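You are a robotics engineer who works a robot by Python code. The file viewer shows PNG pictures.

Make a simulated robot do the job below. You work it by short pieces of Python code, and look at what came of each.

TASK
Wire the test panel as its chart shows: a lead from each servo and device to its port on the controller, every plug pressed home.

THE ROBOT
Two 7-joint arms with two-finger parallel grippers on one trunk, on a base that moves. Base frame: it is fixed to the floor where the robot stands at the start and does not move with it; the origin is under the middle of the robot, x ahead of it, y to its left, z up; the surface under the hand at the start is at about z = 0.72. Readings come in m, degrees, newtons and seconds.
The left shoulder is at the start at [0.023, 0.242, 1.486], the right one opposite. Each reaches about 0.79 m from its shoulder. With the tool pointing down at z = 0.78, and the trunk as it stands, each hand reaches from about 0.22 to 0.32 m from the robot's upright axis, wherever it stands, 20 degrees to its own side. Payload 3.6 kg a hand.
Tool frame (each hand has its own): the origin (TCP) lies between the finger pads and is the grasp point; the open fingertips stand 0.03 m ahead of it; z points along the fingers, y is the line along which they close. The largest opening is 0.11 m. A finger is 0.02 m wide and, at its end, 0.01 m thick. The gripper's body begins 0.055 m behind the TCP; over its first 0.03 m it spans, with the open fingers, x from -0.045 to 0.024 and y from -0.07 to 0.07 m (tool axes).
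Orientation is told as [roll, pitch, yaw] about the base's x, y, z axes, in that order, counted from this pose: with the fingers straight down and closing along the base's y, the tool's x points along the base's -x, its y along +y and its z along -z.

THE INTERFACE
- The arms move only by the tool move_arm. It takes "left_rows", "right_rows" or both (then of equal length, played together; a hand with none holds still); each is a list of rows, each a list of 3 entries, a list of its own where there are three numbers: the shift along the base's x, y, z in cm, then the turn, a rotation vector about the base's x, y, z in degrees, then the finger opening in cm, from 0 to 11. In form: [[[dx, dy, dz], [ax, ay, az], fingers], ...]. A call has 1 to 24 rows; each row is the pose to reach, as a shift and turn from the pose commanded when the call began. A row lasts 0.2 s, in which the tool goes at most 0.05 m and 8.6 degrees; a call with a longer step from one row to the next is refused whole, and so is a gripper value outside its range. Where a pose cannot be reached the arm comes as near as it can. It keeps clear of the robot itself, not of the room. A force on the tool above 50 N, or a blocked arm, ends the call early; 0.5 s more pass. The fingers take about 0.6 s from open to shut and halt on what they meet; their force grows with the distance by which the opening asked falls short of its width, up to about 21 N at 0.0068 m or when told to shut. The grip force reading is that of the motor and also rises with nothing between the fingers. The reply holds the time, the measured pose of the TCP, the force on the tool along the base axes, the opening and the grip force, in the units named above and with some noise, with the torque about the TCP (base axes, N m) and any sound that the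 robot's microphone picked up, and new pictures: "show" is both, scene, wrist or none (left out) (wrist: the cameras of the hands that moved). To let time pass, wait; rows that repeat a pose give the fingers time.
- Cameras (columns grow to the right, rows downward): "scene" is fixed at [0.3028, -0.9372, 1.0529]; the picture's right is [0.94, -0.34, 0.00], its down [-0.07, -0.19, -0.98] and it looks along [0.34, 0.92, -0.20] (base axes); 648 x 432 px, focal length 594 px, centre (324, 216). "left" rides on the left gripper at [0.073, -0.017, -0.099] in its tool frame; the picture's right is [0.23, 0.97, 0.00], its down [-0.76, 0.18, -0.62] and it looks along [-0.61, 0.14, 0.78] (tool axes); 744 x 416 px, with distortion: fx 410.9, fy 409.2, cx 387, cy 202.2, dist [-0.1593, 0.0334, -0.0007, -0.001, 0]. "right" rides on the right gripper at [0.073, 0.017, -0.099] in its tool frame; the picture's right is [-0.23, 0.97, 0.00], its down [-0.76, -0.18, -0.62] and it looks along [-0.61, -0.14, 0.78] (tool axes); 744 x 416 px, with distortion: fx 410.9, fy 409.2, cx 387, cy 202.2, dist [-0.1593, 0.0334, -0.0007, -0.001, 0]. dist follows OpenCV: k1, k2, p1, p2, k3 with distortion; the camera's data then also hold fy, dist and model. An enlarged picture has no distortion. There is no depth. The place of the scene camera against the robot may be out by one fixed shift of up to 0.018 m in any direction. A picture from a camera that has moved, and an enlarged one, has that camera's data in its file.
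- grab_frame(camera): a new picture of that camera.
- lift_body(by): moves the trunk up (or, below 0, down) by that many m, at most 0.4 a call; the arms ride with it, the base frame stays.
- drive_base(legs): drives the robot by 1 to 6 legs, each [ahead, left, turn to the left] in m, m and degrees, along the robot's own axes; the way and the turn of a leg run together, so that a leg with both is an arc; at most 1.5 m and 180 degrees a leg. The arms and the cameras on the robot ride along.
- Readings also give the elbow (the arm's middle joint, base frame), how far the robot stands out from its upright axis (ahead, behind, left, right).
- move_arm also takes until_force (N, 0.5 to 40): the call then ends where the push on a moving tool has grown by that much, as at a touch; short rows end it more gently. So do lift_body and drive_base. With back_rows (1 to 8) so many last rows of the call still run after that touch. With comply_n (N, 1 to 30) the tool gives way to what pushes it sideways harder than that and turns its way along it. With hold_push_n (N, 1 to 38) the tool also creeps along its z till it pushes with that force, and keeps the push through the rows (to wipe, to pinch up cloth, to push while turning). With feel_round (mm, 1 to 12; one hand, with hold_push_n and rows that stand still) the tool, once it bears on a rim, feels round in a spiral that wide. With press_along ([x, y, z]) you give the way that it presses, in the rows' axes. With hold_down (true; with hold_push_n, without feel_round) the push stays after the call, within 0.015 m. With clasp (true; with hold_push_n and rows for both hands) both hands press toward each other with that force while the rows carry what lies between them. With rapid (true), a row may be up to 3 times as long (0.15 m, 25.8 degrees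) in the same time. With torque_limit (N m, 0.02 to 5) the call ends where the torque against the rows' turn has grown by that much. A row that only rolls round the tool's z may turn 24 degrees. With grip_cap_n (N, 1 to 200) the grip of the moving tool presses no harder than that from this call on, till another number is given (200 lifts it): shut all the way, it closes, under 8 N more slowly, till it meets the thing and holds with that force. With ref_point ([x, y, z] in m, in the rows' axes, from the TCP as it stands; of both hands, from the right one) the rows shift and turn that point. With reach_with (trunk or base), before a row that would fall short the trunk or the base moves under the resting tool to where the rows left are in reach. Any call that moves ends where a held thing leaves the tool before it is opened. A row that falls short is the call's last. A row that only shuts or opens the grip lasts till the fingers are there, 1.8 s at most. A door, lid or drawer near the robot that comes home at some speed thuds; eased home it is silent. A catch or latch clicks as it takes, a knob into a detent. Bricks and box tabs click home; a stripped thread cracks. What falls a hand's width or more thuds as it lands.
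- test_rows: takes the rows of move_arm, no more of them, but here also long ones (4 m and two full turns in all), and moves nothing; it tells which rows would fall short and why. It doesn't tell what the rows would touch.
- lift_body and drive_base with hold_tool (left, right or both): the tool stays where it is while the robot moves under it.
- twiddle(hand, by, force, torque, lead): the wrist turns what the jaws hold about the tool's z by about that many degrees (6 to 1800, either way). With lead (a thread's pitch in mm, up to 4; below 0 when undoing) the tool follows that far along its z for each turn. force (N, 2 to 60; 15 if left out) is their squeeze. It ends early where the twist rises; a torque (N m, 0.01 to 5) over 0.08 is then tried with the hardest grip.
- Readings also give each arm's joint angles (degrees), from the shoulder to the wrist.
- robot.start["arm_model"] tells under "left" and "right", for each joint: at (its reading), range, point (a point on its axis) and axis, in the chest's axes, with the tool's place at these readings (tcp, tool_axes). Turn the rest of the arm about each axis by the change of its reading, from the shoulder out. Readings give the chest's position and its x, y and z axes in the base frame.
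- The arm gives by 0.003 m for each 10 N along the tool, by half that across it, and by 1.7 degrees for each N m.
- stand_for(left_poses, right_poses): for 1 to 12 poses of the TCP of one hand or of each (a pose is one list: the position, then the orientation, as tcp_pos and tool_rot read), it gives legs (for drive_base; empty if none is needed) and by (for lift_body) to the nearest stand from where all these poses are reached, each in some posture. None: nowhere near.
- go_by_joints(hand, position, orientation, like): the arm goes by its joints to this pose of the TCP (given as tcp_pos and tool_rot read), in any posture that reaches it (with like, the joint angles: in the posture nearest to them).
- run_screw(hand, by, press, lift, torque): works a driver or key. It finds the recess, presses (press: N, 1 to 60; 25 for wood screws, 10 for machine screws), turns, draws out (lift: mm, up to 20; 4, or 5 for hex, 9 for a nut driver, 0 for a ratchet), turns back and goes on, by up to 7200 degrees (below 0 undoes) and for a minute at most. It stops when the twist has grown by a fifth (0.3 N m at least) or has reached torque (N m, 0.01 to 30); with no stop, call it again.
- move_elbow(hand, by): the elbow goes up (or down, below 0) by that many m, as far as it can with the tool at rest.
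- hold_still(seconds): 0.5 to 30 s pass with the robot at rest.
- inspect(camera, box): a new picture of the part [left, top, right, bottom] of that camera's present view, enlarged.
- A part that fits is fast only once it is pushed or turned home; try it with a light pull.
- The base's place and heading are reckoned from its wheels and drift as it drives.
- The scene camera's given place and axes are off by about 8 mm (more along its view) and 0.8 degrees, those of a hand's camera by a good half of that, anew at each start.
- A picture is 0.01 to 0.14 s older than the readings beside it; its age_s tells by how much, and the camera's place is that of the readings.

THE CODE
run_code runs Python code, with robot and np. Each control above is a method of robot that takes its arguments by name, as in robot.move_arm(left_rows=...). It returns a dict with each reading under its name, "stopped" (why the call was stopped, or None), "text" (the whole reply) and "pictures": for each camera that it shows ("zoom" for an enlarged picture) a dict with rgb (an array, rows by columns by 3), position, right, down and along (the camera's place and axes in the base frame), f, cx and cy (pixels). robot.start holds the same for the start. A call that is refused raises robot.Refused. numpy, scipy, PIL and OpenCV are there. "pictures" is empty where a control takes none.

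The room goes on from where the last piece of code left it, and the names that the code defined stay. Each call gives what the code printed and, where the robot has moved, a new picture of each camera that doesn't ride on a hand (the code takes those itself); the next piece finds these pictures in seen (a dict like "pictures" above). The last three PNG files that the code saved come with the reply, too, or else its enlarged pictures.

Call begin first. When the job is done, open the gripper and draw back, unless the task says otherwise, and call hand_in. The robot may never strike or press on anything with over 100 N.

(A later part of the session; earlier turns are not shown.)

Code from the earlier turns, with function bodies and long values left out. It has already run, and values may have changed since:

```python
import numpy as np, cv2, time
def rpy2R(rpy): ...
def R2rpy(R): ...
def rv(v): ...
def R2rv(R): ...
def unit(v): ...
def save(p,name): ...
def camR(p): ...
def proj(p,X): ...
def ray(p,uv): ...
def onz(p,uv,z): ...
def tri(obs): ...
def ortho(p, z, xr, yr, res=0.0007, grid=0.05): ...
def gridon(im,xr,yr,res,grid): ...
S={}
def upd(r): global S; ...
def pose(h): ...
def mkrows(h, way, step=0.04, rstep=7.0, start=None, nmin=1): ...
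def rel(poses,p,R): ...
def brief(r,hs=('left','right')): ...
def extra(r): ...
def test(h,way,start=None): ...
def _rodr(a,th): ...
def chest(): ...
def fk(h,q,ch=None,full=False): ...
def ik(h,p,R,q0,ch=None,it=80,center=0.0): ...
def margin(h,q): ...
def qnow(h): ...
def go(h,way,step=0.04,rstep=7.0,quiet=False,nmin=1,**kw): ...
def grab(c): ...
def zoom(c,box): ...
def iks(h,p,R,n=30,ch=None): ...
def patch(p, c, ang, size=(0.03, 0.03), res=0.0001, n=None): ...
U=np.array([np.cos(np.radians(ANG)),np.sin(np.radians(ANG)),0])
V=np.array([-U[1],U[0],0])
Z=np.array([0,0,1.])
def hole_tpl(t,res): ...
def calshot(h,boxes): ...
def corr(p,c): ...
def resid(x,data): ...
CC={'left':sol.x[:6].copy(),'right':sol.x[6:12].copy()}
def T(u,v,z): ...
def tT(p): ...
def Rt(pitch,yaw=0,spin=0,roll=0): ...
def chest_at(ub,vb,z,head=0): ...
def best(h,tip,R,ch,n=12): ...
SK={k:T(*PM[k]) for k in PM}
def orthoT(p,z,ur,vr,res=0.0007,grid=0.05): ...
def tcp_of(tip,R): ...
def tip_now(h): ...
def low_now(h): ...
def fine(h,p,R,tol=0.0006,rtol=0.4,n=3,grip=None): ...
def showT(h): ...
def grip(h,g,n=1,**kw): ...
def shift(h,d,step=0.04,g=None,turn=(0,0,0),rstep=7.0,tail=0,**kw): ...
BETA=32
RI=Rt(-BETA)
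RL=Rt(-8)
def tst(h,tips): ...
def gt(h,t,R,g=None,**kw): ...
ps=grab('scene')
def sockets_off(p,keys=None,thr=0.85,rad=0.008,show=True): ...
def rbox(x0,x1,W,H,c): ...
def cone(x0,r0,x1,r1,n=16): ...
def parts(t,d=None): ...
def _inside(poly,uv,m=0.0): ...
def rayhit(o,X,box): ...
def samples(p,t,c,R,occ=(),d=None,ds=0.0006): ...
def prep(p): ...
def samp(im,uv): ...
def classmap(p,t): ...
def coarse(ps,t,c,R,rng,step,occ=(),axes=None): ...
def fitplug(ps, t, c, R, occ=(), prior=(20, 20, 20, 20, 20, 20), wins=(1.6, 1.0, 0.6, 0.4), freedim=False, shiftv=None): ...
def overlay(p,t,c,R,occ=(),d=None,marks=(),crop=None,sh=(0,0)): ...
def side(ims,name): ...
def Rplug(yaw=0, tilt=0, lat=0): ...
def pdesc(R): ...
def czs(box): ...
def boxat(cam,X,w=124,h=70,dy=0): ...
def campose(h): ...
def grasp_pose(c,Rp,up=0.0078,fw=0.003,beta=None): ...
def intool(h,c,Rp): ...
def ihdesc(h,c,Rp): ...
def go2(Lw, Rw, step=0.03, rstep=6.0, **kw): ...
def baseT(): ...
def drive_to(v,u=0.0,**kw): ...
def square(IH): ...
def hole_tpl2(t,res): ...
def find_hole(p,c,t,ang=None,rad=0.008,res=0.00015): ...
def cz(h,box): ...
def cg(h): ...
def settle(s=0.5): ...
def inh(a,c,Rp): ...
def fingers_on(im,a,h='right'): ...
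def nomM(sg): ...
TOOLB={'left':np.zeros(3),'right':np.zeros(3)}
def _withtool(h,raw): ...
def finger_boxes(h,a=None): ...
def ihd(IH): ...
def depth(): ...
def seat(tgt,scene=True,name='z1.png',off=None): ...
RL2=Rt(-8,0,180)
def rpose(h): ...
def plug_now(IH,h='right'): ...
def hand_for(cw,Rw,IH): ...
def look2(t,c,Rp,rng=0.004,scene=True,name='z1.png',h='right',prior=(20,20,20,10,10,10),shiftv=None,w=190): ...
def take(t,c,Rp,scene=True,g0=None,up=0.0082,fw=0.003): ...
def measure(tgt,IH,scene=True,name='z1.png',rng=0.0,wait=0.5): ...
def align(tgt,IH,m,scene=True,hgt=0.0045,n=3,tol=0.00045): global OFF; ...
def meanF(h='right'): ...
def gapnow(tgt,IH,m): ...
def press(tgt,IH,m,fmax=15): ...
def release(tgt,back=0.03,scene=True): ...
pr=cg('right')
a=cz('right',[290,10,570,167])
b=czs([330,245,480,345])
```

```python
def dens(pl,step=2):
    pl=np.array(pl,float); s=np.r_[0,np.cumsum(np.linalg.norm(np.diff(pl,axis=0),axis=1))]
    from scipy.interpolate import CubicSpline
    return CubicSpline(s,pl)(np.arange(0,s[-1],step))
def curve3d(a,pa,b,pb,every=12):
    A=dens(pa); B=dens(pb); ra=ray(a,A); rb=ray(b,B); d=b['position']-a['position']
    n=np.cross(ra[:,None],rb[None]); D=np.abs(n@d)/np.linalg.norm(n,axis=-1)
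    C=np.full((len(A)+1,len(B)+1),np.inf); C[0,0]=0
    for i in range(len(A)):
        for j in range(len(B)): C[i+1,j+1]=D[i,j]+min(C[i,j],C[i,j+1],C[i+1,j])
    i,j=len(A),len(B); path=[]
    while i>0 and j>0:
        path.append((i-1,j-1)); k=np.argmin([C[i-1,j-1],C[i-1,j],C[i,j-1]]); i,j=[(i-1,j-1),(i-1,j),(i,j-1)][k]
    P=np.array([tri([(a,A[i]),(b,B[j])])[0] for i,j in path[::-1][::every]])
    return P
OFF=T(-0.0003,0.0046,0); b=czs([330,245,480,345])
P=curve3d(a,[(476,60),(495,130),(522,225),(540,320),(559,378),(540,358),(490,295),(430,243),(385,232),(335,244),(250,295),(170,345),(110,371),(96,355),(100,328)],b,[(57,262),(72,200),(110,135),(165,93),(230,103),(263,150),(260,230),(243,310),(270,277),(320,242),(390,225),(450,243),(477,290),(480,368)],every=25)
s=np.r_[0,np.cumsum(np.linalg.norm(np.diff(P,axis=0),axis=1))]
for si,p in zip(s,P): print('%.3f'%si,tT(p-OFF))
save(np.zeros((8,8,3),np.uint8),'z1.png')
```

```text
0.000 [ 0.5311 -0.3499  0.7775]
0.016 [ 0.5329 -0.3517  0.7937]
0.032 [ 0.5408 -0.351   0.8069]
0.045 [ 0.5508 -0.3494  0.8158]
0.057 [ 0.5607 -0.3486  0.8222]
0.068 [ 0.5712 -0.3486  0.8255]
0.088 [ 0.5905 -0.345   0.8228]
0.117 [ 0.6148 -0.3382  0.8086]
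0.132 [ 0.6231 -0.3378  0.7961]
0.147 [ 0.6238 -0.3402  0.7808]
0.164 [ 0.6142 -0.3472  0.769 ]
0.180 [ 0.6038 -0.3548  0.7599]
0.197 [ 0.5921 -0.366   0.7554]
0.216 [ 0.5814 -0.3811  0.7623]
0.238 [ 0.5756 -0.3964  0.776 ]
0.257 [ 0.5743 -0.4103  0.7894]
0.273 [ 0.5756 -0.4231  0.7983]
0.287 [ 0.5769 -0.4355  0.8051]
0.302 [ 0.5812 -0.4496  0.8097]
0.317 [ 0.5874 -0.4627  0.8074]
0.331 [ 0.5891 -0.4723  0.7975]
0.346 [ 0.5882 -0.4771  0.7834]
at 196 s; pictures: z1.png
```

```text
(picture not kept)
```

```python
q=corr(ps,CC['scene'])
def onv(p,uv,v):
    d=ray(p,np.array(uv,float)); t=(v-p['position']@V)/(d@V); return tT(p['position']+t*d)
print('chart top-left',onv(q,(429,139),-0.195),'mid-left',onv(q,(367,277),-0.195),'bottom-right',tT(onz(q,(578,396),0.722)))
print('servo horn',tT(tri([(a,(559,362)),(b,(272,197))])[0]-OFF),'servo front top corner',tT(tri([(a,(292,332)),(b,(417,296))])[0]-OFF))
gt('right',(0.42,-0.6,0.97),Rt(-20),3.0)
Rg=Rt(-10,0,54); G=np.array([0.586,-0.373,0.752])+tT(OFF)
print(tst('left',[(G+[0,0,0.12],Rg),(G,Rg),((0.62,-0.385,0.84),Rt(-20,0,70)),((0.675,-0.39,0.80),Rt(-28,0,80))]))
gt('left',G+[0,0,0.16],Rg,1.6); gt('left',G+[-0.003,0,0.035],Rg,1.6,step=0.02); settle()
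p=cg('left'); print(TOOLB['left']); showT('left')
im=p['rgb'].copy()
for X in P: u=proj(p,X); cv2.circle(im,(int(u[0]),int(u[1])),2,(0,255,0),-1)
save(fingers_on(im,p,'left'),'l.png'); save(czs([330,230,480,330]),'z2.png')
```

```text
chart top-left [ 0.8213 -0.195   0.9836] mid-left [ 0.6913 -0.195   0.7514] bottom-right [ 0.6749 -0.6111  0.722 ]
servo horn [ 0.6332 -0.3316  0.7757] servo front top corner [ 0.6114 -0.419   0.7699]
True
[ 0.0002 -0.0002  0.0011]
left tipT [ 0.582  -0.3683  0.7868] rpyT [-8.  -5.7 54.5] F [-0.2, -0.2, 0.1] gap 0.0162 q [89, 12, -113, 67, 100, -69, 134] elb [ 0.38 -0.17  1.13]
at 202 s; pictures: scene, l.png, z2.png
```

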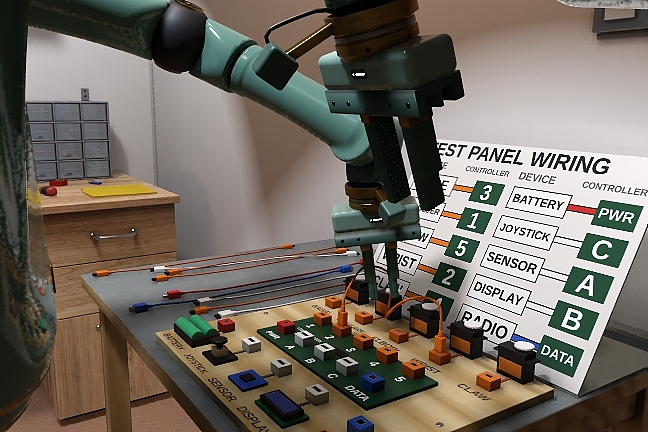

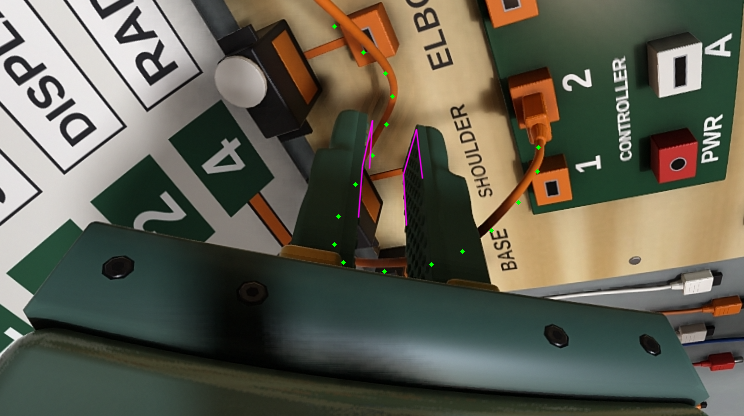

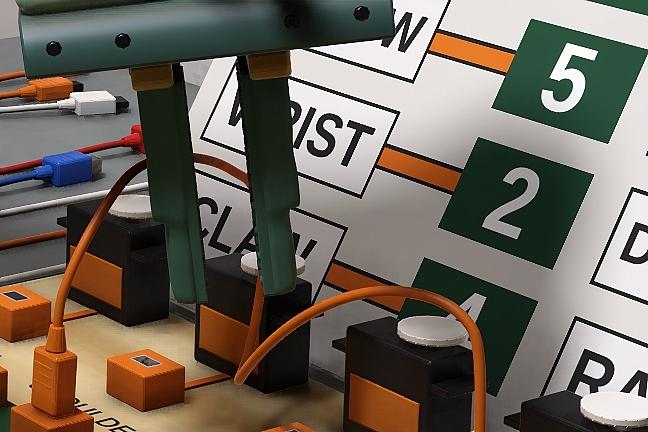

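```python
r=gt('left',G-tT(TOOLB['left']),Rg,1.6,step=0.004,until_force=4); showT('left')
grip('left',0); print(S['left_finger_gap'])
if 0.0012<S['left_finger_gap']<0.005:
    gt('left',(0.60,-0.372,0.83),Rt(-15,0,60),step=0.012,until_force=3); showT('left')
    gt('left',(0.672,-0.385,0.812),Rt(-30,0,85),step=0.012,until_force=3); showT('left')
save(czs([330,220,510,340]),'z2.png')
```

```text
left tipT [ 0.5862 -0.3673  0.7511] rpyT [-8.  -5.7 54.5] F [-0.1, 1.2, -0.9] gap 0.0162 q [85, 9, -114, 59, 99, -65, 130] elb [ 0.38 -0.18  1.11]
0.0023
left tipT [ 0.6026 -0.3717  0.8293] rpyT [-12.5  -7.7  60.6] F [1.1, -0.3, 0.6] gap 0.0023 q [95, 12, -115, 71, 99, -68, 144] elb [ 0.38 -0.16  1.16]
left tipT [ 0.6688 -0.3859  0.8131] rpyT [-30.   -2.4  85.7] F [0.6, -0.4, -0.2] gap 0.0023 q [89, 7, -116, 59, 79, -56, 172] elb [ 0.38 -0.2   1.13]
at 212 s; pictures: scene, z2.png
```

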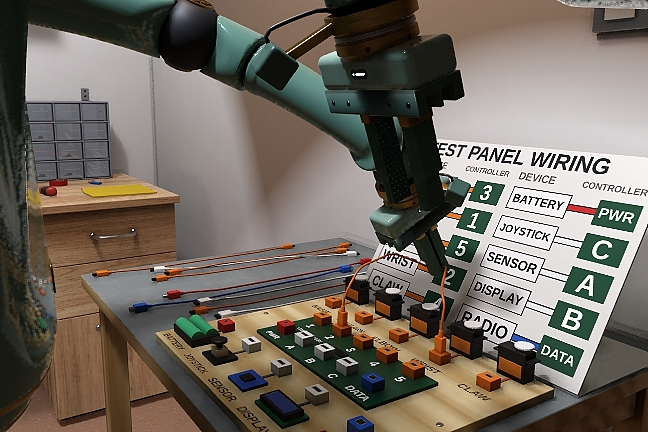

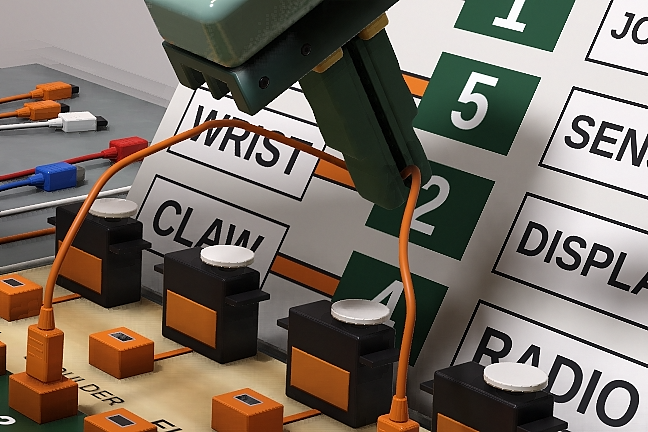

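```python
gt('left',(0.674,-0.385,0.772),Rt(-30,0,78),step=0.006,until_force=3); showT('left')
grip('left',1.2); p,R=pose('left'); shift('left',-0.03*R[:,2]+0.04*Z,step=0.012); settle(1)
gt('left',(0.60,-0.33,0.95),Rt(-15,0,40)); gt('left',(0.52,-0.15,1.0),RL); settle(2)
gt('right',(0.52,-0.40,0.93),Rt(0),11); settle()
save(cz('right',[240,0,600,200]),'z1.png'); save(czs([320,235,500,365]),'z2.png')
```

```text
left tipT [ 0.6758 -0.3843  0.7725] rpyT [-29.6  -6.   79.5] F [0.1, 0.3, 0.0] gap 0.0023 q [83, 3, -116, 48, 78, -51, 159] elb [ 0.37 -0.22  1.1 ]
at 225 s; pictures: scene, z1.png, z2.png
```

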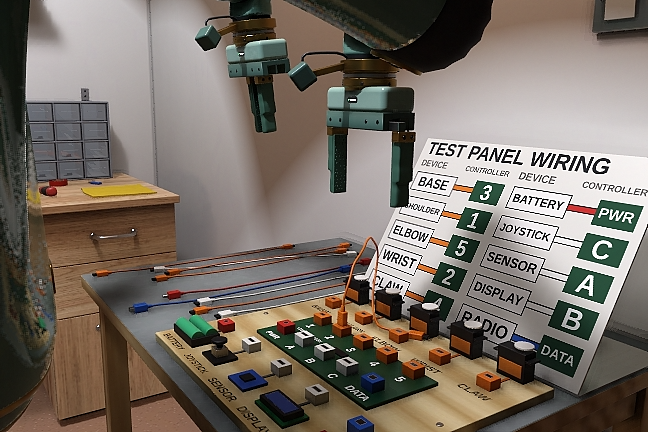

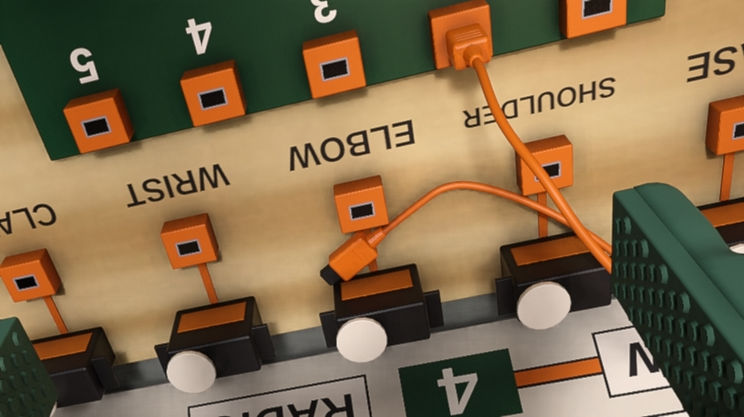

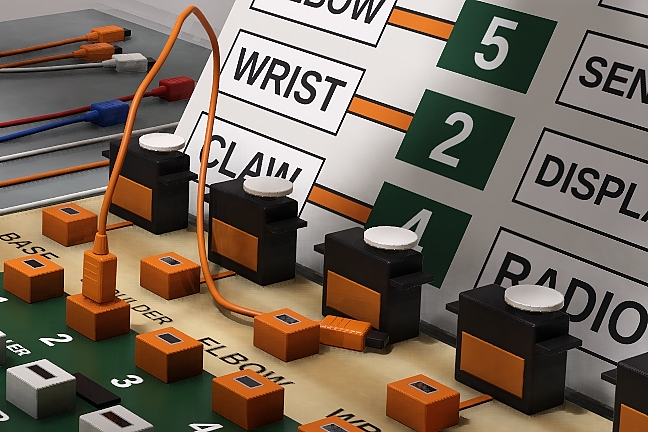

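```python
gt('right',(0.50,-0.33,0.95),Rt(-5,0,10),11); settle()
a=cz('right',[240,40,600,242]); b=czs([320,225,470,345]); o=sockets_off(a)
save(a,'z1.png'); save(b,'z2.png')
```

```text
BASE [-1.1  5.8  0. ] 0.99; SHOULDER [-1.7  5.6  0. ] 0.99; ELBOW [-2.3  5.5  0. ] 0.99;
at 226 s; pictures: scene, z1.png, z2.png
```

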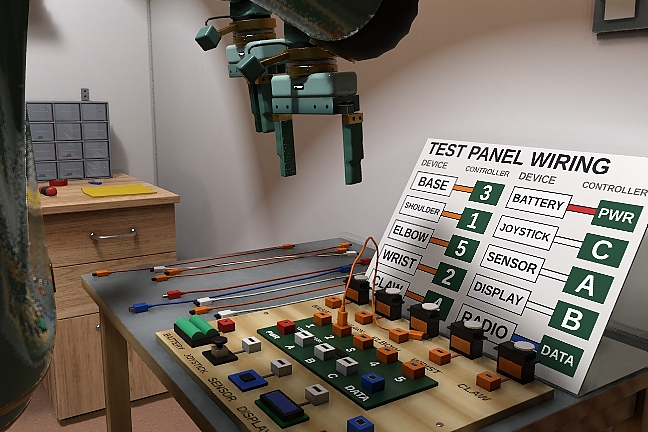

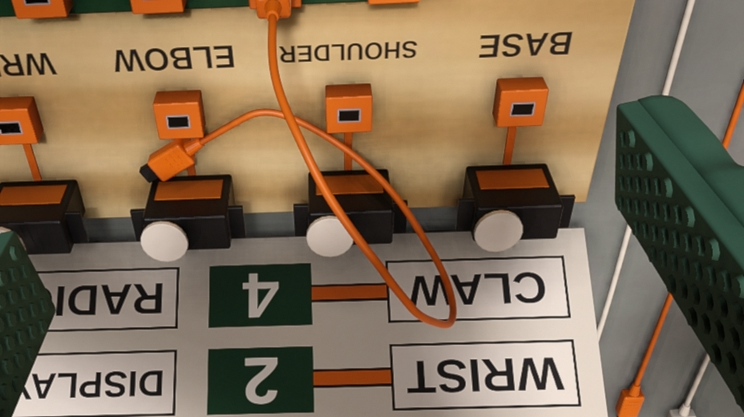

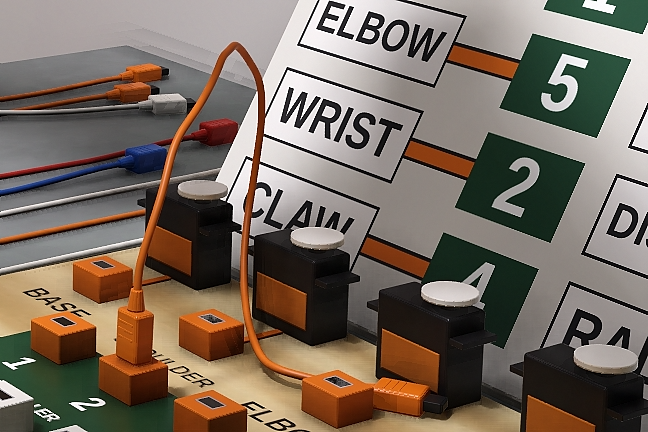

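```python
OFF=T(-0.0017,0.0056,0); b=czs([320,225,470,345]) 
P=curve3d(a,[(272,18),(277,80),(305,155),(345,220),(395,285),(425,318),(447,323),(450,290),(425,238),(385,185),(335,142),(275,113),(238,119),(200,142)],b,[(137,285),(148,235),(175,145),(205,92),(224,56),(235,46),(250,62),(262,105),(252,185),(244,265),(248,325),(266,362),(300,376),(372,388)],every=18)
s=np.r_[0,np.cumsum(np.linalg.norm(np.diff(P,axis=0),axis=1))]
for si,p in zip(s,P): print('%.3f'%si,tT(p-OFF))
save(np.zeros((8,8,3),np.uint8),'z1.png')
```

```text
0.000 [ 0.5293 -0.3508  0.7801]
0.013 [ 0.5328 -0.3508  0.7925]
0.026 [ 0.5367 -0.3497  0.8053]
0.040 [ 0.5424 -0.3471  0.8174]
0.053 [ 0.5503 -0.3431  0.8269]
0.065 [ 0.5595 -0.3381  0.8335]
0.078 [ 0.5693 -0.3321  0.8383]
0.091 [ 0.5793 -0.3249  0.8422]
0.104 [ 0.5893 -0.317   0.8462]
0.118 [ 0.5999 -0.3094  0.8505]
0.133 [ 0.6127 -0.3009  0.8518]
0.162 [ 0.6334 -0.2866  0.8374]
0.184 [ 0.6442 -0.28    0.8194]
0.200 [ 0.6453 -0.2786  0.8037]
0.216 [ 0.6395 -0.2822  0.7892]
0.232 [ 0.6311 -0.2898  0.7783]
0.249 [ 0.6226 -0.2987  0.7665]
0.266 [ 0.6138 -0.3092  0.7565]
0.282 [ 0.6048 -0.3215  0.75  ]
0.300 [ 0.5974 -0.335   0.742 ]
0.315 [ 0.5895 -0.348   0.7422]
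0.330 [ 0.5898 -0.3625  0.7376]
0.347 [ 0.594  -0.379   0.7393]
0.362 [ 0.602  -0.391   0.7399]
at 226 s; pictures: z1.png
```

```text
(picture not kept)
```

```python
gt('right',(0.42,-0.48,0.93),RI,3.0)
Rg=Rt(-8,0,215); G=np.array([0.606,-0.305,0.846])+tT(OFF)
gt('left',(0.56,-0.25,1.0),Rt(-8,0,-80),3.0); gt('left',G+[0,0,0.08],Rg,3.0); gt('left',G+[0,0,0.025],Rg,3.0); settle()
p=cg('left'); showT('left'); im=p['rgb'].copy()
for X in P: u=proj(p,X); cv2.circle(im,(int(u[0]),int(u[1])),2,(0,255,0),-1)
save(fingers_on(im,p,'left'),'l.png'); save(czs([320,190,470,330]),'z2.png')
```

```text
left tipT [ 0.6042 -0.2971  0.8705] rpyT [   4.5    6.8 -144.6] F [0.7, 0.1, -0.6] gap 0.0304 q [86, 24, -89, 72, 102, -93, -67] elb [ 0.36 -0.11  1.13]
at 234 s; pictures: scene, l.png, z2.png
```

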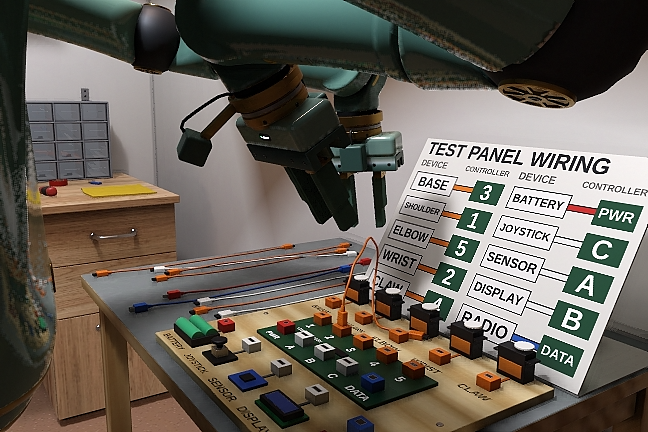

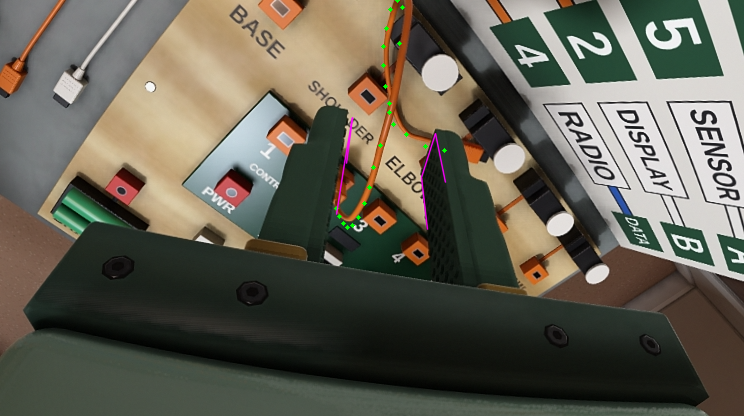

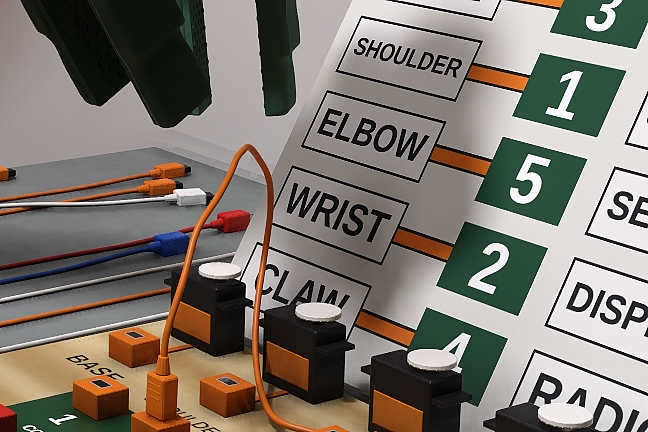

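```python
G=np.array([0.595,-0.3125,0.8425])+tT(OFF)-tT(TOOLB['left'])
gt('left',G,Rg,3.0,step=0.01); grip('left',0); print('gap',S['left_finger_gap'])
c=SK['2']+OFF
tip,Rr=grasp_pose(c,Rplug(),0.0085,0.003)
go('right',[(tcp_of(tip-0.05*Rr[:,2]-0.02*U,Rr)-TOOLB['right'],Rr,2.6)],quiet=True); settle()
c,Rp,inf,vs=look2('o',c,Rplug(),rng=0.005,prior=(5,5,5,2,2,2))
```

```text
gap 0.0021
plug [ 0.5259 -0.3465  0.751 ] tilt_u -2.5 tilt_v -0.4 yaw -2.0 sc 2.0 inl 0.81 n 235 | fingertip (up,w,fw) [ 46.5   0.5 -46.2] lean 34.7 side -0.3 twist -2.1 [-0. -0.]
at 238 s; pictures: scene, z1.png
```

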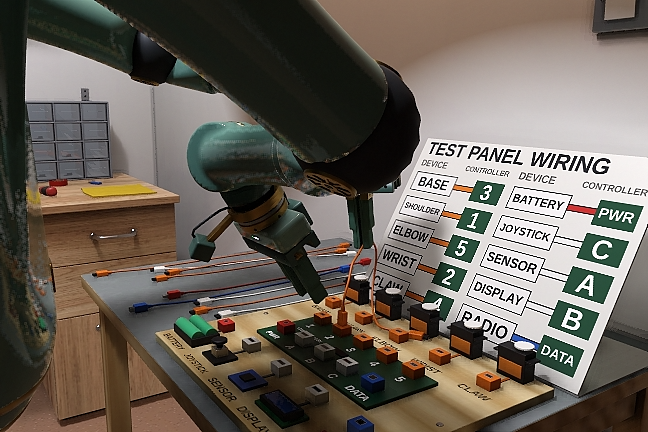

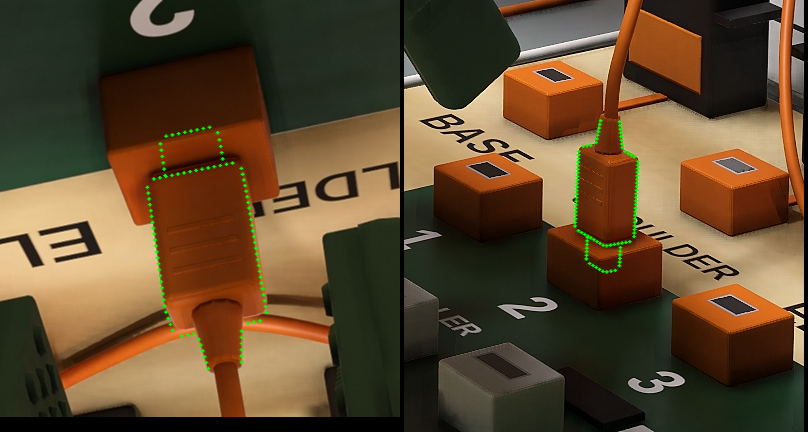

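```python
tip,Rr=grasp_pose(c,Rplug(),0.009,0.003)
go('right',[(tcp_of(tip-0.015*Rr[:,2],Rr)-TOOLB['right'],Rr,2.4)],quiet=True,step=0.012); settle(); a=cg('right')
p,R=a['tool']; r=shift('right',tip-(p+0.03*R[:,2]),step=0.002,until_force=4); print(r['stopped'])
grip('right',1.7); grip('right',0); print(S['right_finger_gap'],np.round(meanF(),1))
for i in range(8):
    r=shift('right',[0,0,0.0015],tail=2); print(np.round(tT(r['right_mean force']),1),end=' ')
shift('right',[0,0,0.012],step=0.003,until_force=8)
save(czs([320,230,470,350]),'z2.png')
```

```text
None
0.012 [ 0.7  1.8 -0.1]
[ 0.5  2.5 -2.3] [ 0.1  2.1 -3.6] [-0.6  2.  -4.9] [-1.2  2.5 -3.5] [-1.1  0.7  0.6] [ 0.1  0.2 -0.2] [ 0.1 -0.3 -0.2] [-0.  -0.2 -0.5]
at 250 s; pictures: scene, z2.png
```

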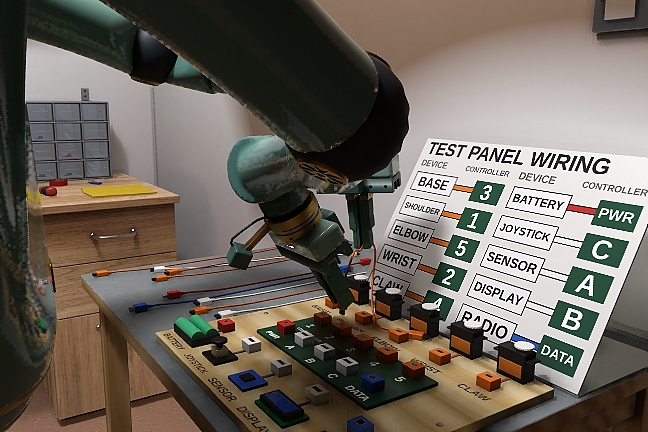

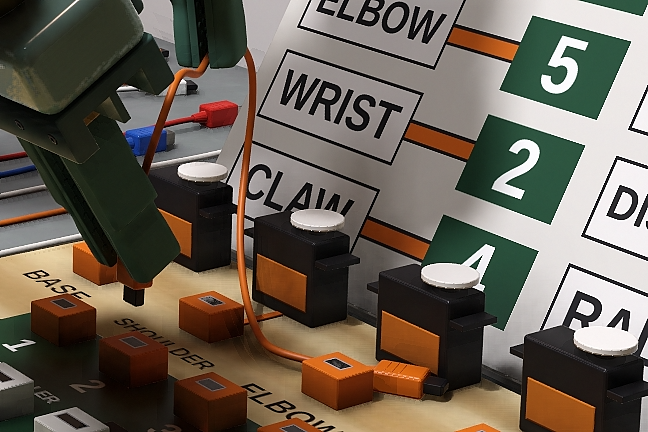

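```python
pL,RLc=pose('left'); pR,RRc=pose('right')
go2((pL+T(-0.01,-0.02,0.10),RLc),(pR+T(0,0,0.07),RRc),step=0.012,until_force=5)
grip('right',3.2); shift('right',T(-0.06,0,0.02),step=0.015); gt('right',(0.40,-0.55,0.92),RI)
gt('left',(0.57,-0.36,1.02),Rt(-8,0,215),step=0.012,until_force=4); gt('left',(0.55,-0.40,1.11),Rt(-8,0,215),step=0.015)
gt('left',(0.55,-0.40,1.11),Rt(-8,0,290),rstep=7); gt('left',(0.55,-0.40,1.11),Rt(-8,0,0),rstep=7); showT('left')
gt('right',(0.455,-0.40,0.88),RI); settle(6)
save(cg('right'),'r.png')
```

```text
left tipT [ 0.5495 -0.4021  1.1098] rpyT [ 0.1 -8.1 -0.3] F [-0.6, 0.2, -0.3] gap 0.0021 q [132, 10, -116, 77, 147, -92, 85] elb [ 0.34 -0.18  1.35]
at 279 s; pictures: scene, r.png
```

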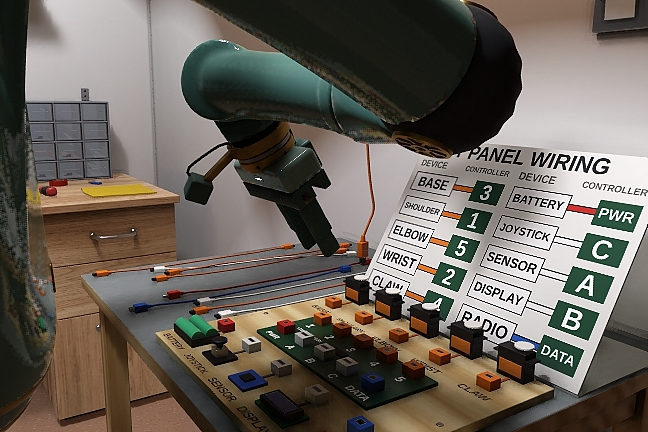

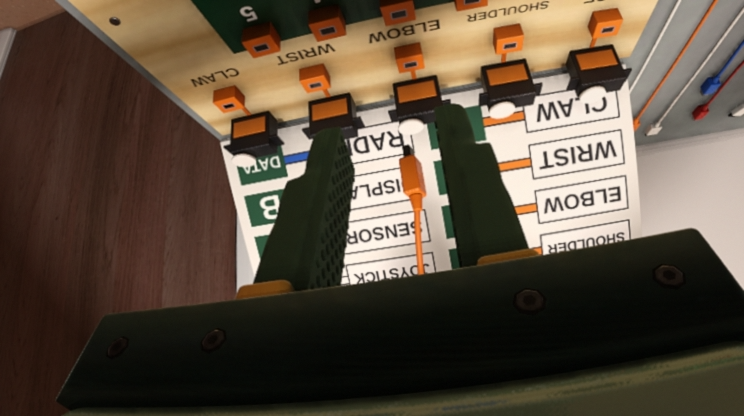

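```python
def findplug(t,c,rng=0.018,yaws=(0,),scene=True,name='z1.png',w=250,tilt=0):
    vs=[cz('right',boxat('right',c+0.006*Z,w,w*0.56))]; occ=finger_boxes('right',vs[0])
    if scene: vs.append(czs(boxat('scene',c+0.004*Z,150,100)))
    best=[]
    c0,_=coarse(vs,t,c,Rplug(yaws[0],tilt),(rng,)*3,0.0015,occ)
    for y in yaws:
        c1,sc=coarse(vs,t,c0,Rplug(y,tilt),(0.005,)*3,0.001,occ)
        c1,R1,inf=fitplug(vs,t,c1,Rplug(y,tilt),occ,prior=(20,20,20,25,15,15),wins=(2,1.4,1.0,0.6,0.4))
        _,sc=coarse(vs,t,c1,R1,(0,0,0),0.0005,occ)
        best.append((sc+inf['inl'],c1,R1,inf))
    sc,c,Rp,inf=max(best,key=lambda b:b[0])
    if Rp[:,1]@V<0: Rp=Rp@np.diag([1,-1,-1.])
    print('plug',tT(c),pdesc(Rp),'score %.2f inl %.2f n %d'%(sc,inf['inl'],inf['n']))
    if name: side([overlay(v,t,c,Rp,occ,crop=400) for v in vs],name)
    return c,Rp,inf
c0=tri([(cg('right'),(410,160)),(czs([0,0,648,432]),(363,256))])[0]; print(tT(c0))
c,Rp,inf=findplug('o',c0,0.01,yaws=(0,30,60,90,-30,-60))
```

```text
[ 0.5171 -0.3997  0.8598]
plug [ 0.5171 -0.3997  0.86  ] tilt_u 0.3 tilt_v -0.2 yaw -78.1 score 3.58 inl 0.91 n 227
at 279 s; pictures: z1.png
```

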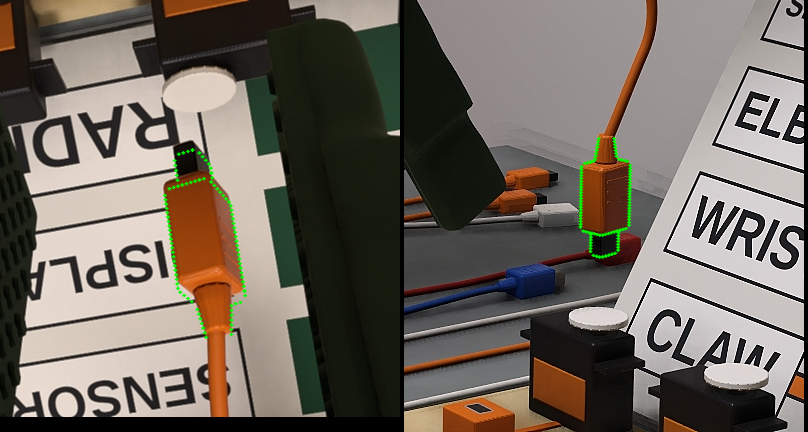

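```python
gt('right',(0.42,-0.40,0.88),RI)
gt('left',(0.515,-0.425,1.11),Rt(-8,0,-102),rstep=5); showT('left'); settle(6)
gt('right',(0.46,-0.39,0.882),RI); settle()
c,Rp,inf=findplug('o',T(0.52,-0.39,0.86),0.02,yaws=(0,30,-30))
```

```text
left tipT [ 0.5144 -0.4269  1.1101] rpyT [   8.2    1.4 -101.6] F [-0.1, 0.3, 1.0] gap 0.0021 q [118, 14, -92, 84, 138, -111, 6] elb [ 0.37 -0.16  1.3 ]
plug [ 0.5176 -0.3948  0.8658] tilt_u 0.1 tilt_v -0.4 yaw 42.4 score 2.90 inl 0.75 n 191
at 293 s; pictures: scene, z1.png
```

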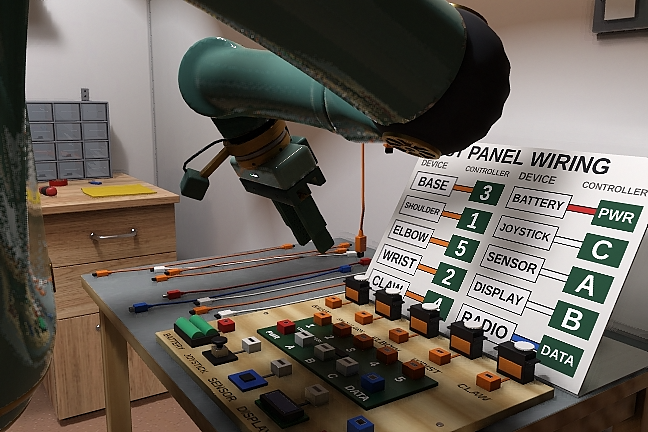

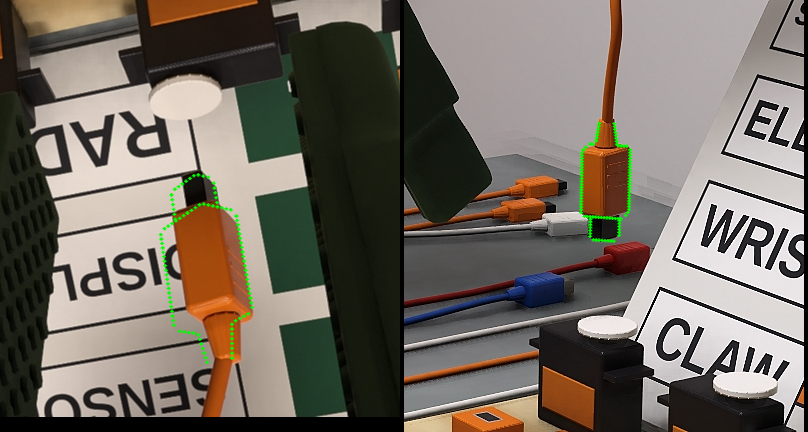

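```python
ims=[]
for i in range(6):
    settle(0.5 if i<4 else 5)
    b=czs(boxat('scene',T(0.5176,-0.3948,0.885),150,100)); ims.append(b['rgb'][:,250:400])
side(ims,'z1.png')
```

```text
at 305 s; pictures: scene, z1.png
```

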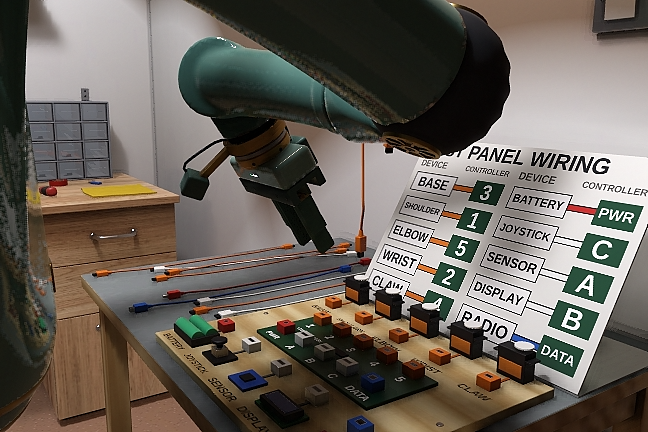

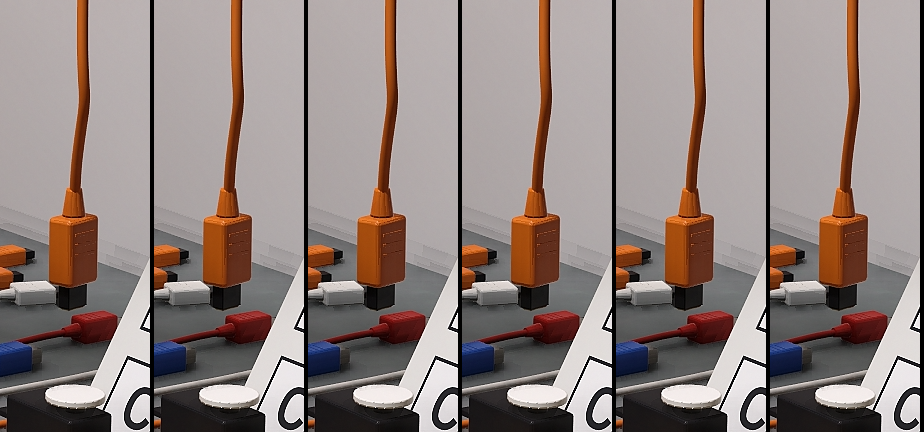

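```python
def findplug(t,c,rng=0.018,yaws=(0,),scene=True,name='z1.png',w=250,tilt=0):
    vs=[cz('right',boxat('right',c+0.006*Z,w,w*0.56))]; occ=finger_boxes('right',vs[0])
    if scene: vs.append(czs(boxat('scene',c+0.004*Z,150,100)))
    best=[]
    c0,_=coarse(vs,t,c,Rplug(yaws[0],tilt),(rng,)*3,0.0015,occ)
    for y in yaws:
        c1,sc=coarse(vs,t,c0,Rplug(y,tilt),(0.005,)*3,0.001,occ)
        if scene:
            c2,_=coarse(vs[:1],t,c1,Rplug(y,tilt),(0.003,0.003,0),0.0006,occ,axes=camR(vs[0]).T); c3,_=coarse(vs[1:],t,c1,Rplug(y,tilt),(0.003,0.003,0),0.0006,occ,axes=camR(vs[1]).T)
            vv=[vs[0],dict(vs[1],position=vs[1]['position']+c2-c3)]; c1=c2
        else: vv=vs
        c1,R1,inf=fitplug(vv,t,c1,Rplug(y,tilt),occ,prior=(3,3,3,25,15,15),wins=(1.6,1.0,0.6,0.4),shiftv=[1] if scene else None)
        best.append((inf['inl']*min(1,inf['n']/200),c1,R1,inf,vv))
    sc,c,Rp,inf,vv=max(best,key=lambda b:b[0])
    if Rp[:,1]@V<0: Rp=Rp@np.diag([1,-1,-1.])
    print('plug',tT(c),pdesc(Rp),'inl %.2f n %d'%(inf['inl'],inf['n']),'scene moved',np.round((vv[-1]['position']-vs[-1]['position'])*1e3,1))
    if name: side([overlay(v,t,c,Rp,occ,crop=400,sh=inf['sh'][i]) for i,v in enumerate(vv)],name)
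    return c,Rp,inf
c,Rp,inf=findplug('o',T(0.5176,-0.3948,0.8658),0.006,yaws=(-75,90,70,-55))
for y in (60,80,100):
    Ry=Rt(-BETA,y); tp=tT(c)+[0,0,0.008]
    print(y,tst('right',[(tp-0.06*tT(Ry[:,2]*[1,1,0])/0.53,Ry),(tp,Ry)]))
```

```text
plug [ 0.5191 -0.3935  0.8646] tilt_u 0.4 tilt_v -0.4 yaw -78.1 inl 0.94 n 265 scene moved [-0.8 -0.3 -0.6]
60 True
80 True
100 True
at 305 s; pictures: scene, z1.png
```

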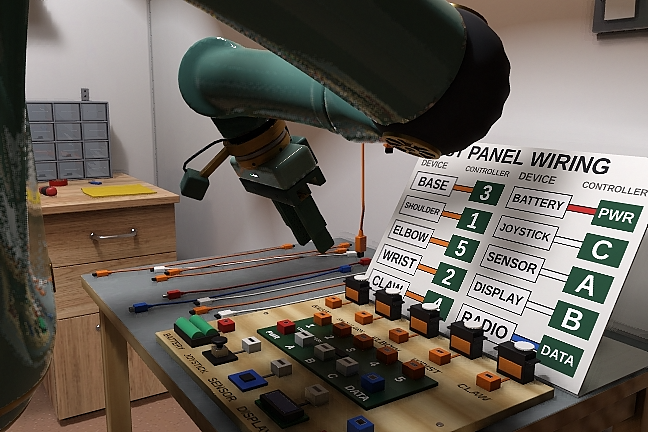

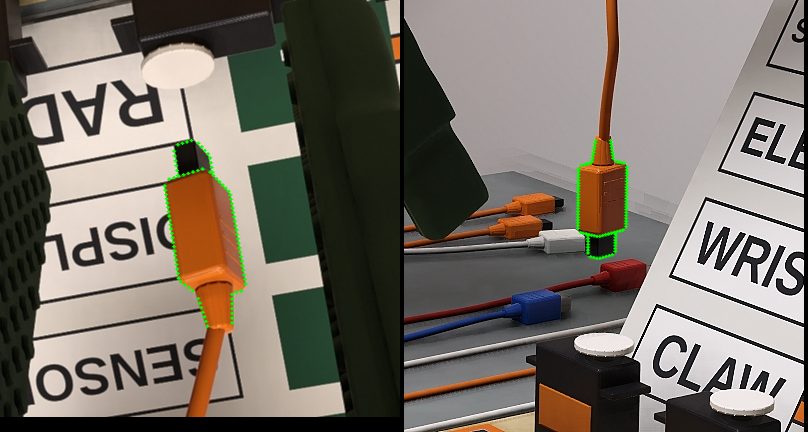

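```python
gt('right',(0.42,-0.44,0.88),RI)
gt('left',(0.55,-0.39,1.11),Rt(-8,0,15),rstep=5); showT('left')
gt('right',(0.44,-0.47,0.885),Rt(-BETA,45)); gt('right',(0.52,-0.46,0.885),Rt(-BETA,95),3.2); showT('right'); settle(6)
c,Rp,inf=findplug('o',T(0.519,-0.40,0.865),0.012,yaws=(-78,))
```

```text
left tipT [ 0.5511 -0.3895  1.1109] rpyT [-2.4 -7.6 15.2] F [-0.2, -0.3, -1.0] gap 0.0021 q [131, 13, -116, 78, 146, -92, 100] elb [ 0.34 -0.16  1.35]
right tipT [ 0.5201 -0.4588  0.8846] rpyT [  0.  -31.4  95.5] F [0.1, -0.1, -0.7] gap 0.0321 q [79, 25, -83, 83, 115, -74, -24] elb [ 0.35 -0.8   1.1 ]
plug [ 0.5198 -0.3952  0.8607] tilt_u 0.2 tilt_v -0.4 yaw -78.0 inl 0.90 n 274 scene moved [ 0.6 -0.2  0. ]
at 321 s; pictures: scene, z1.png
```

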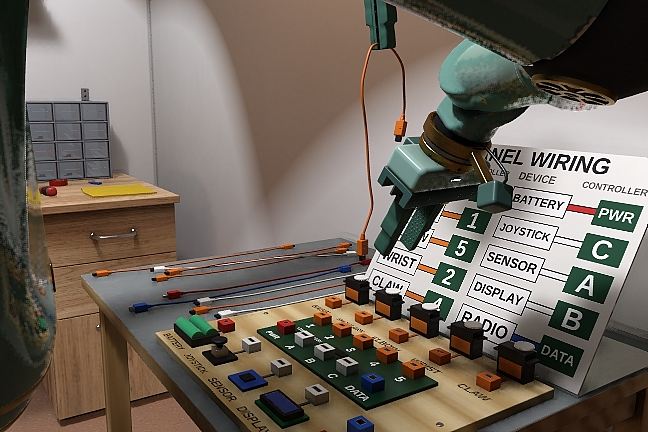

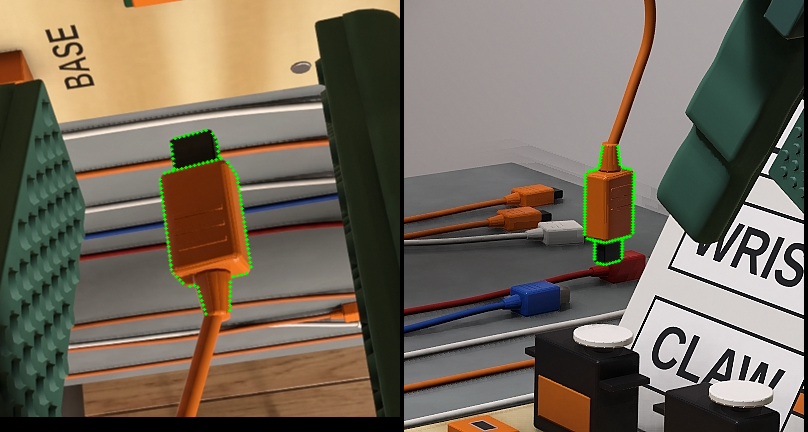

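```python
Rp=Rp@np.diag([1,-1,-1.]); print(tT(Rp[:,2]))
IH=take('o',c,Rp)
if IH is not None:
    cw,_=plug_now(IH); cw=cw+0.003*Z
    for y in (70,35,0): go('right',[hand_for(cw,Rplug(y),IH)],quiet=True,rstep=6)
    showT('right'); settle()
    c,Rp,inf,vs=look2('o',*plug_now(IH),rng=0.002,prior=(3,3,3,2,3,2),name='z2.png'); IH=square(inf['IH'])
```

```text
[-0.2071  0.9783 -0.0079]
plug [ 0.5193 -0.3964  0.8618] tilt_u 0.2 tilt_v -1.0 yaw 98.7 sc 3.1 inl 0.88 n 220 | fingertip (up,w,fw) [8.1 0.6 3.6] lean 32.9 side -0.2 twist -3.0 [ 0. -0.]
plug [ 0.52   -0.395   0.8601] tilt_u 0.3 tilt_v -0.0 yaw 99.3 sc 3.0 inl 0.83 n 108 | fingertip (up,w,fw) [8.3 0.3 1.9] lean 32.0 side -0.5 twist -2.4 [-0. -0.]
gap 0.0117 grip 21.0
right tipT [ 0.5237 -0.3948  0.8717] rpyT [ -0.1 -32.3   0.2] F [-0.2, 0.7, 0.5] gap 0.0117 q [81, 3, -95, 90, 72, -101, 123] elb [ 0.37 -0.68  1.1 ]
plug [ 0.5182 -0.3952  0.8657] tilt_u 1.0 tilt_v -0.5 yaw 0.4 sc 2.3 inl 0.75 n 111 | fingertip (up,w,fw) [ 7.2 -0.1  4. ] lean 31.4 side -0.3 twist 0.3 [-0.  0.]
at 331 s; pictures: scene, z1.png, z2.png
```

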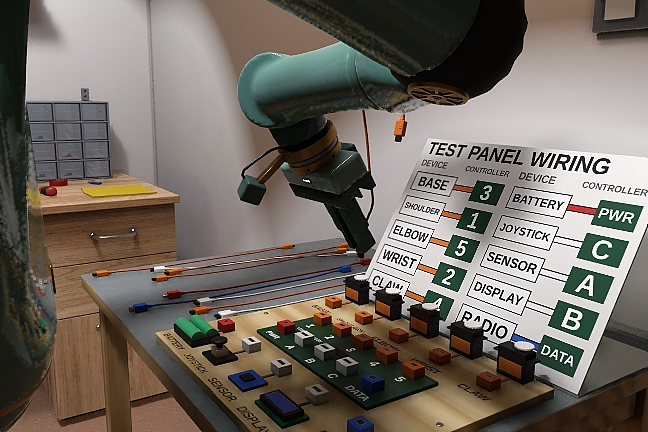

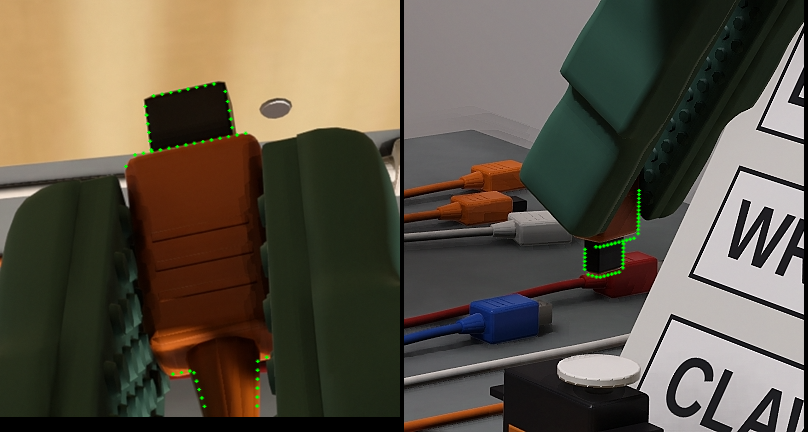

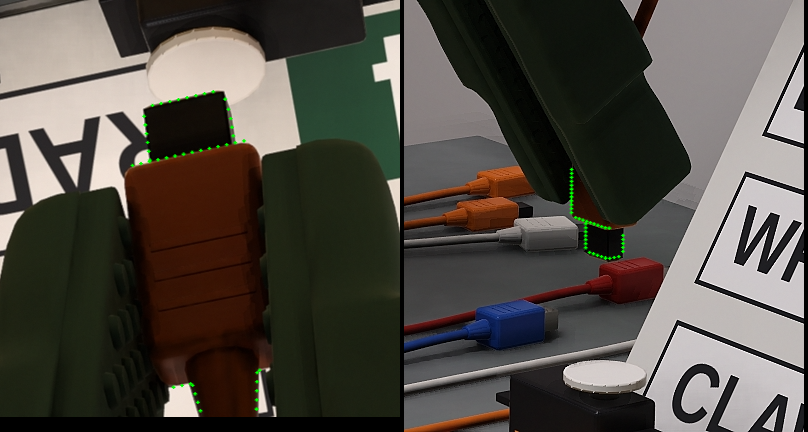

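```python
def hover(tgt,IH,Lrel,RLh,hi=0.05,lo=0.015,step=0.015):
    s=SK[tgt]+OFF
    r=go2(None if Lrel is None else (tcp_of(s+T(*Lrel)+(hi-0.003)*Z,RLh),RLh),hand_for(s+hi*Z,Rplug(),IH),step=step)
    if r is None or r['stopped']: return False
    r=go2(None if Lrel is None else (tcp_of(s+T(*Lrel),RLh),RLh),hand_for(s+lo*Z,Rplug(),IH),step=0.01,until_force=4)
    return r is not None and not r['stopped']
tgt='2'
ok=hover(tgt,IH,(0.04,0.01,0.235),RL); showT('left'); showT('right')
m=measure(tgt,IH,wait=1.0,name=None)
m,IH=align(tgt,IH,m,hgt=0.006)
m=measure(tgt,IH)
```

```text
left tipT [ 0.5667 -0.3381  0.9868] rpyT [-0.2 -7.9 -0. ] F [-0.9, -0.6, -0.7] gap 0.0021 q [117, 21, -116, 85, 126, -82, 83] elb [ 0.36 -0.12  1.28]
right tipT [ 0.5323 -0.3439  0.7701] rpyT [  0.1 -31.1   0. ] F [-0.3, 0.0, 0.5] gap 0.0117 q [71, -10, -100, 63, 59, -83, 112] elb [ 0.34 -0.61  1.05]
hand: hole off [-2.7  4.4  0. ] sc 0.90 plug-model [ 0.1 -0.1  0. ] inl 0.84 n 44 TIP-HOLE [1.3 1.5 4.3]
both: scene hole (array([-0.2, -0.3,  0. ]), 0.97) tilt_u 0.4 tilt_v -0.2 yaw 0.0 inl 0.76 n 110 TIP-HOLE [0.4 1.6 4.8]
hand: hole off [-2.7  5.8  0. ] sc 0.98 plug-model [ 0.1 -0.1 -0. ] inl 0.84 n 44 TIP-HOLE [-0.2 -0.   6.2]
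both: scene hole (array([-0.1, -0.3,  0. ]), 0.98) tilt_u 0.5 tilt_v -0.1 yaw 0.2 inl 0.84 n 91 TIP-HOLE [-0.2 -0.   6.2]
hand: hole off [-2.8  5.9  0. ] sc 0.98 plug-model [ 0.1 -0.1 -0. ] inl 0.82 n 44 TIP-HOLE [-0.2  0.1  6.2]
both: scene hole (array([-0.1, -0.3,  0. ]), 0.97) tilt_u 0.4 tilt_v -0.1 yaw 0.2 inl 0.84 n 93 TIP-HOLE [-0.2  0.1  6.2]
at 338 s; pictures: scene, z1.png
```

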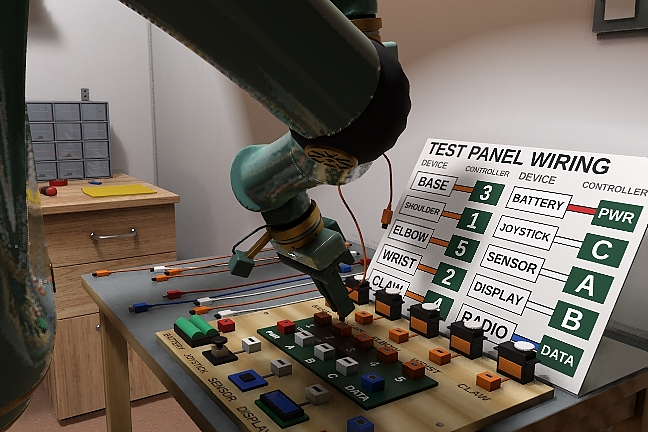

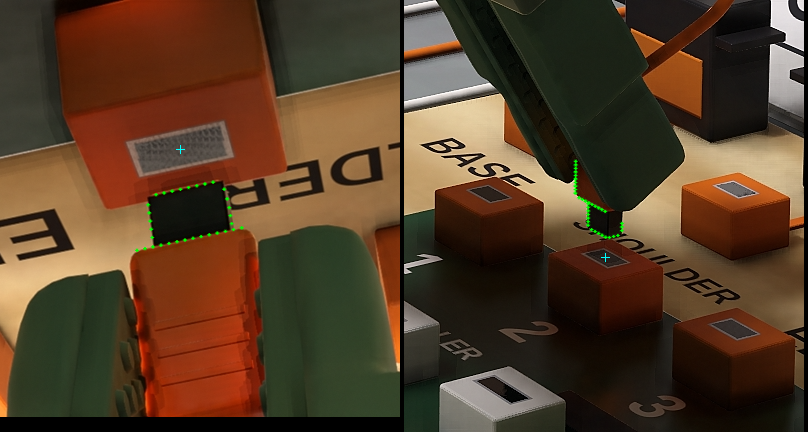

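```python
res=press(tgt,IH,m)
if res and res[0]<0.8: release(tgt)
```

```text
after first push: gap 4.9 F [-0.3 -0.2  4.1] 
gap 0.7 F [-1.  -0.8  7.2]
gap -0.4 F [-1.5 -1.9 14. ]
seat (scene) mm [ 0.2  -0.01  0.9 ] tilt_u 3.7 tilt_v 6.3 yaw 0.4 0.86 79
at 347 s; pictures: scene, z1.png
```

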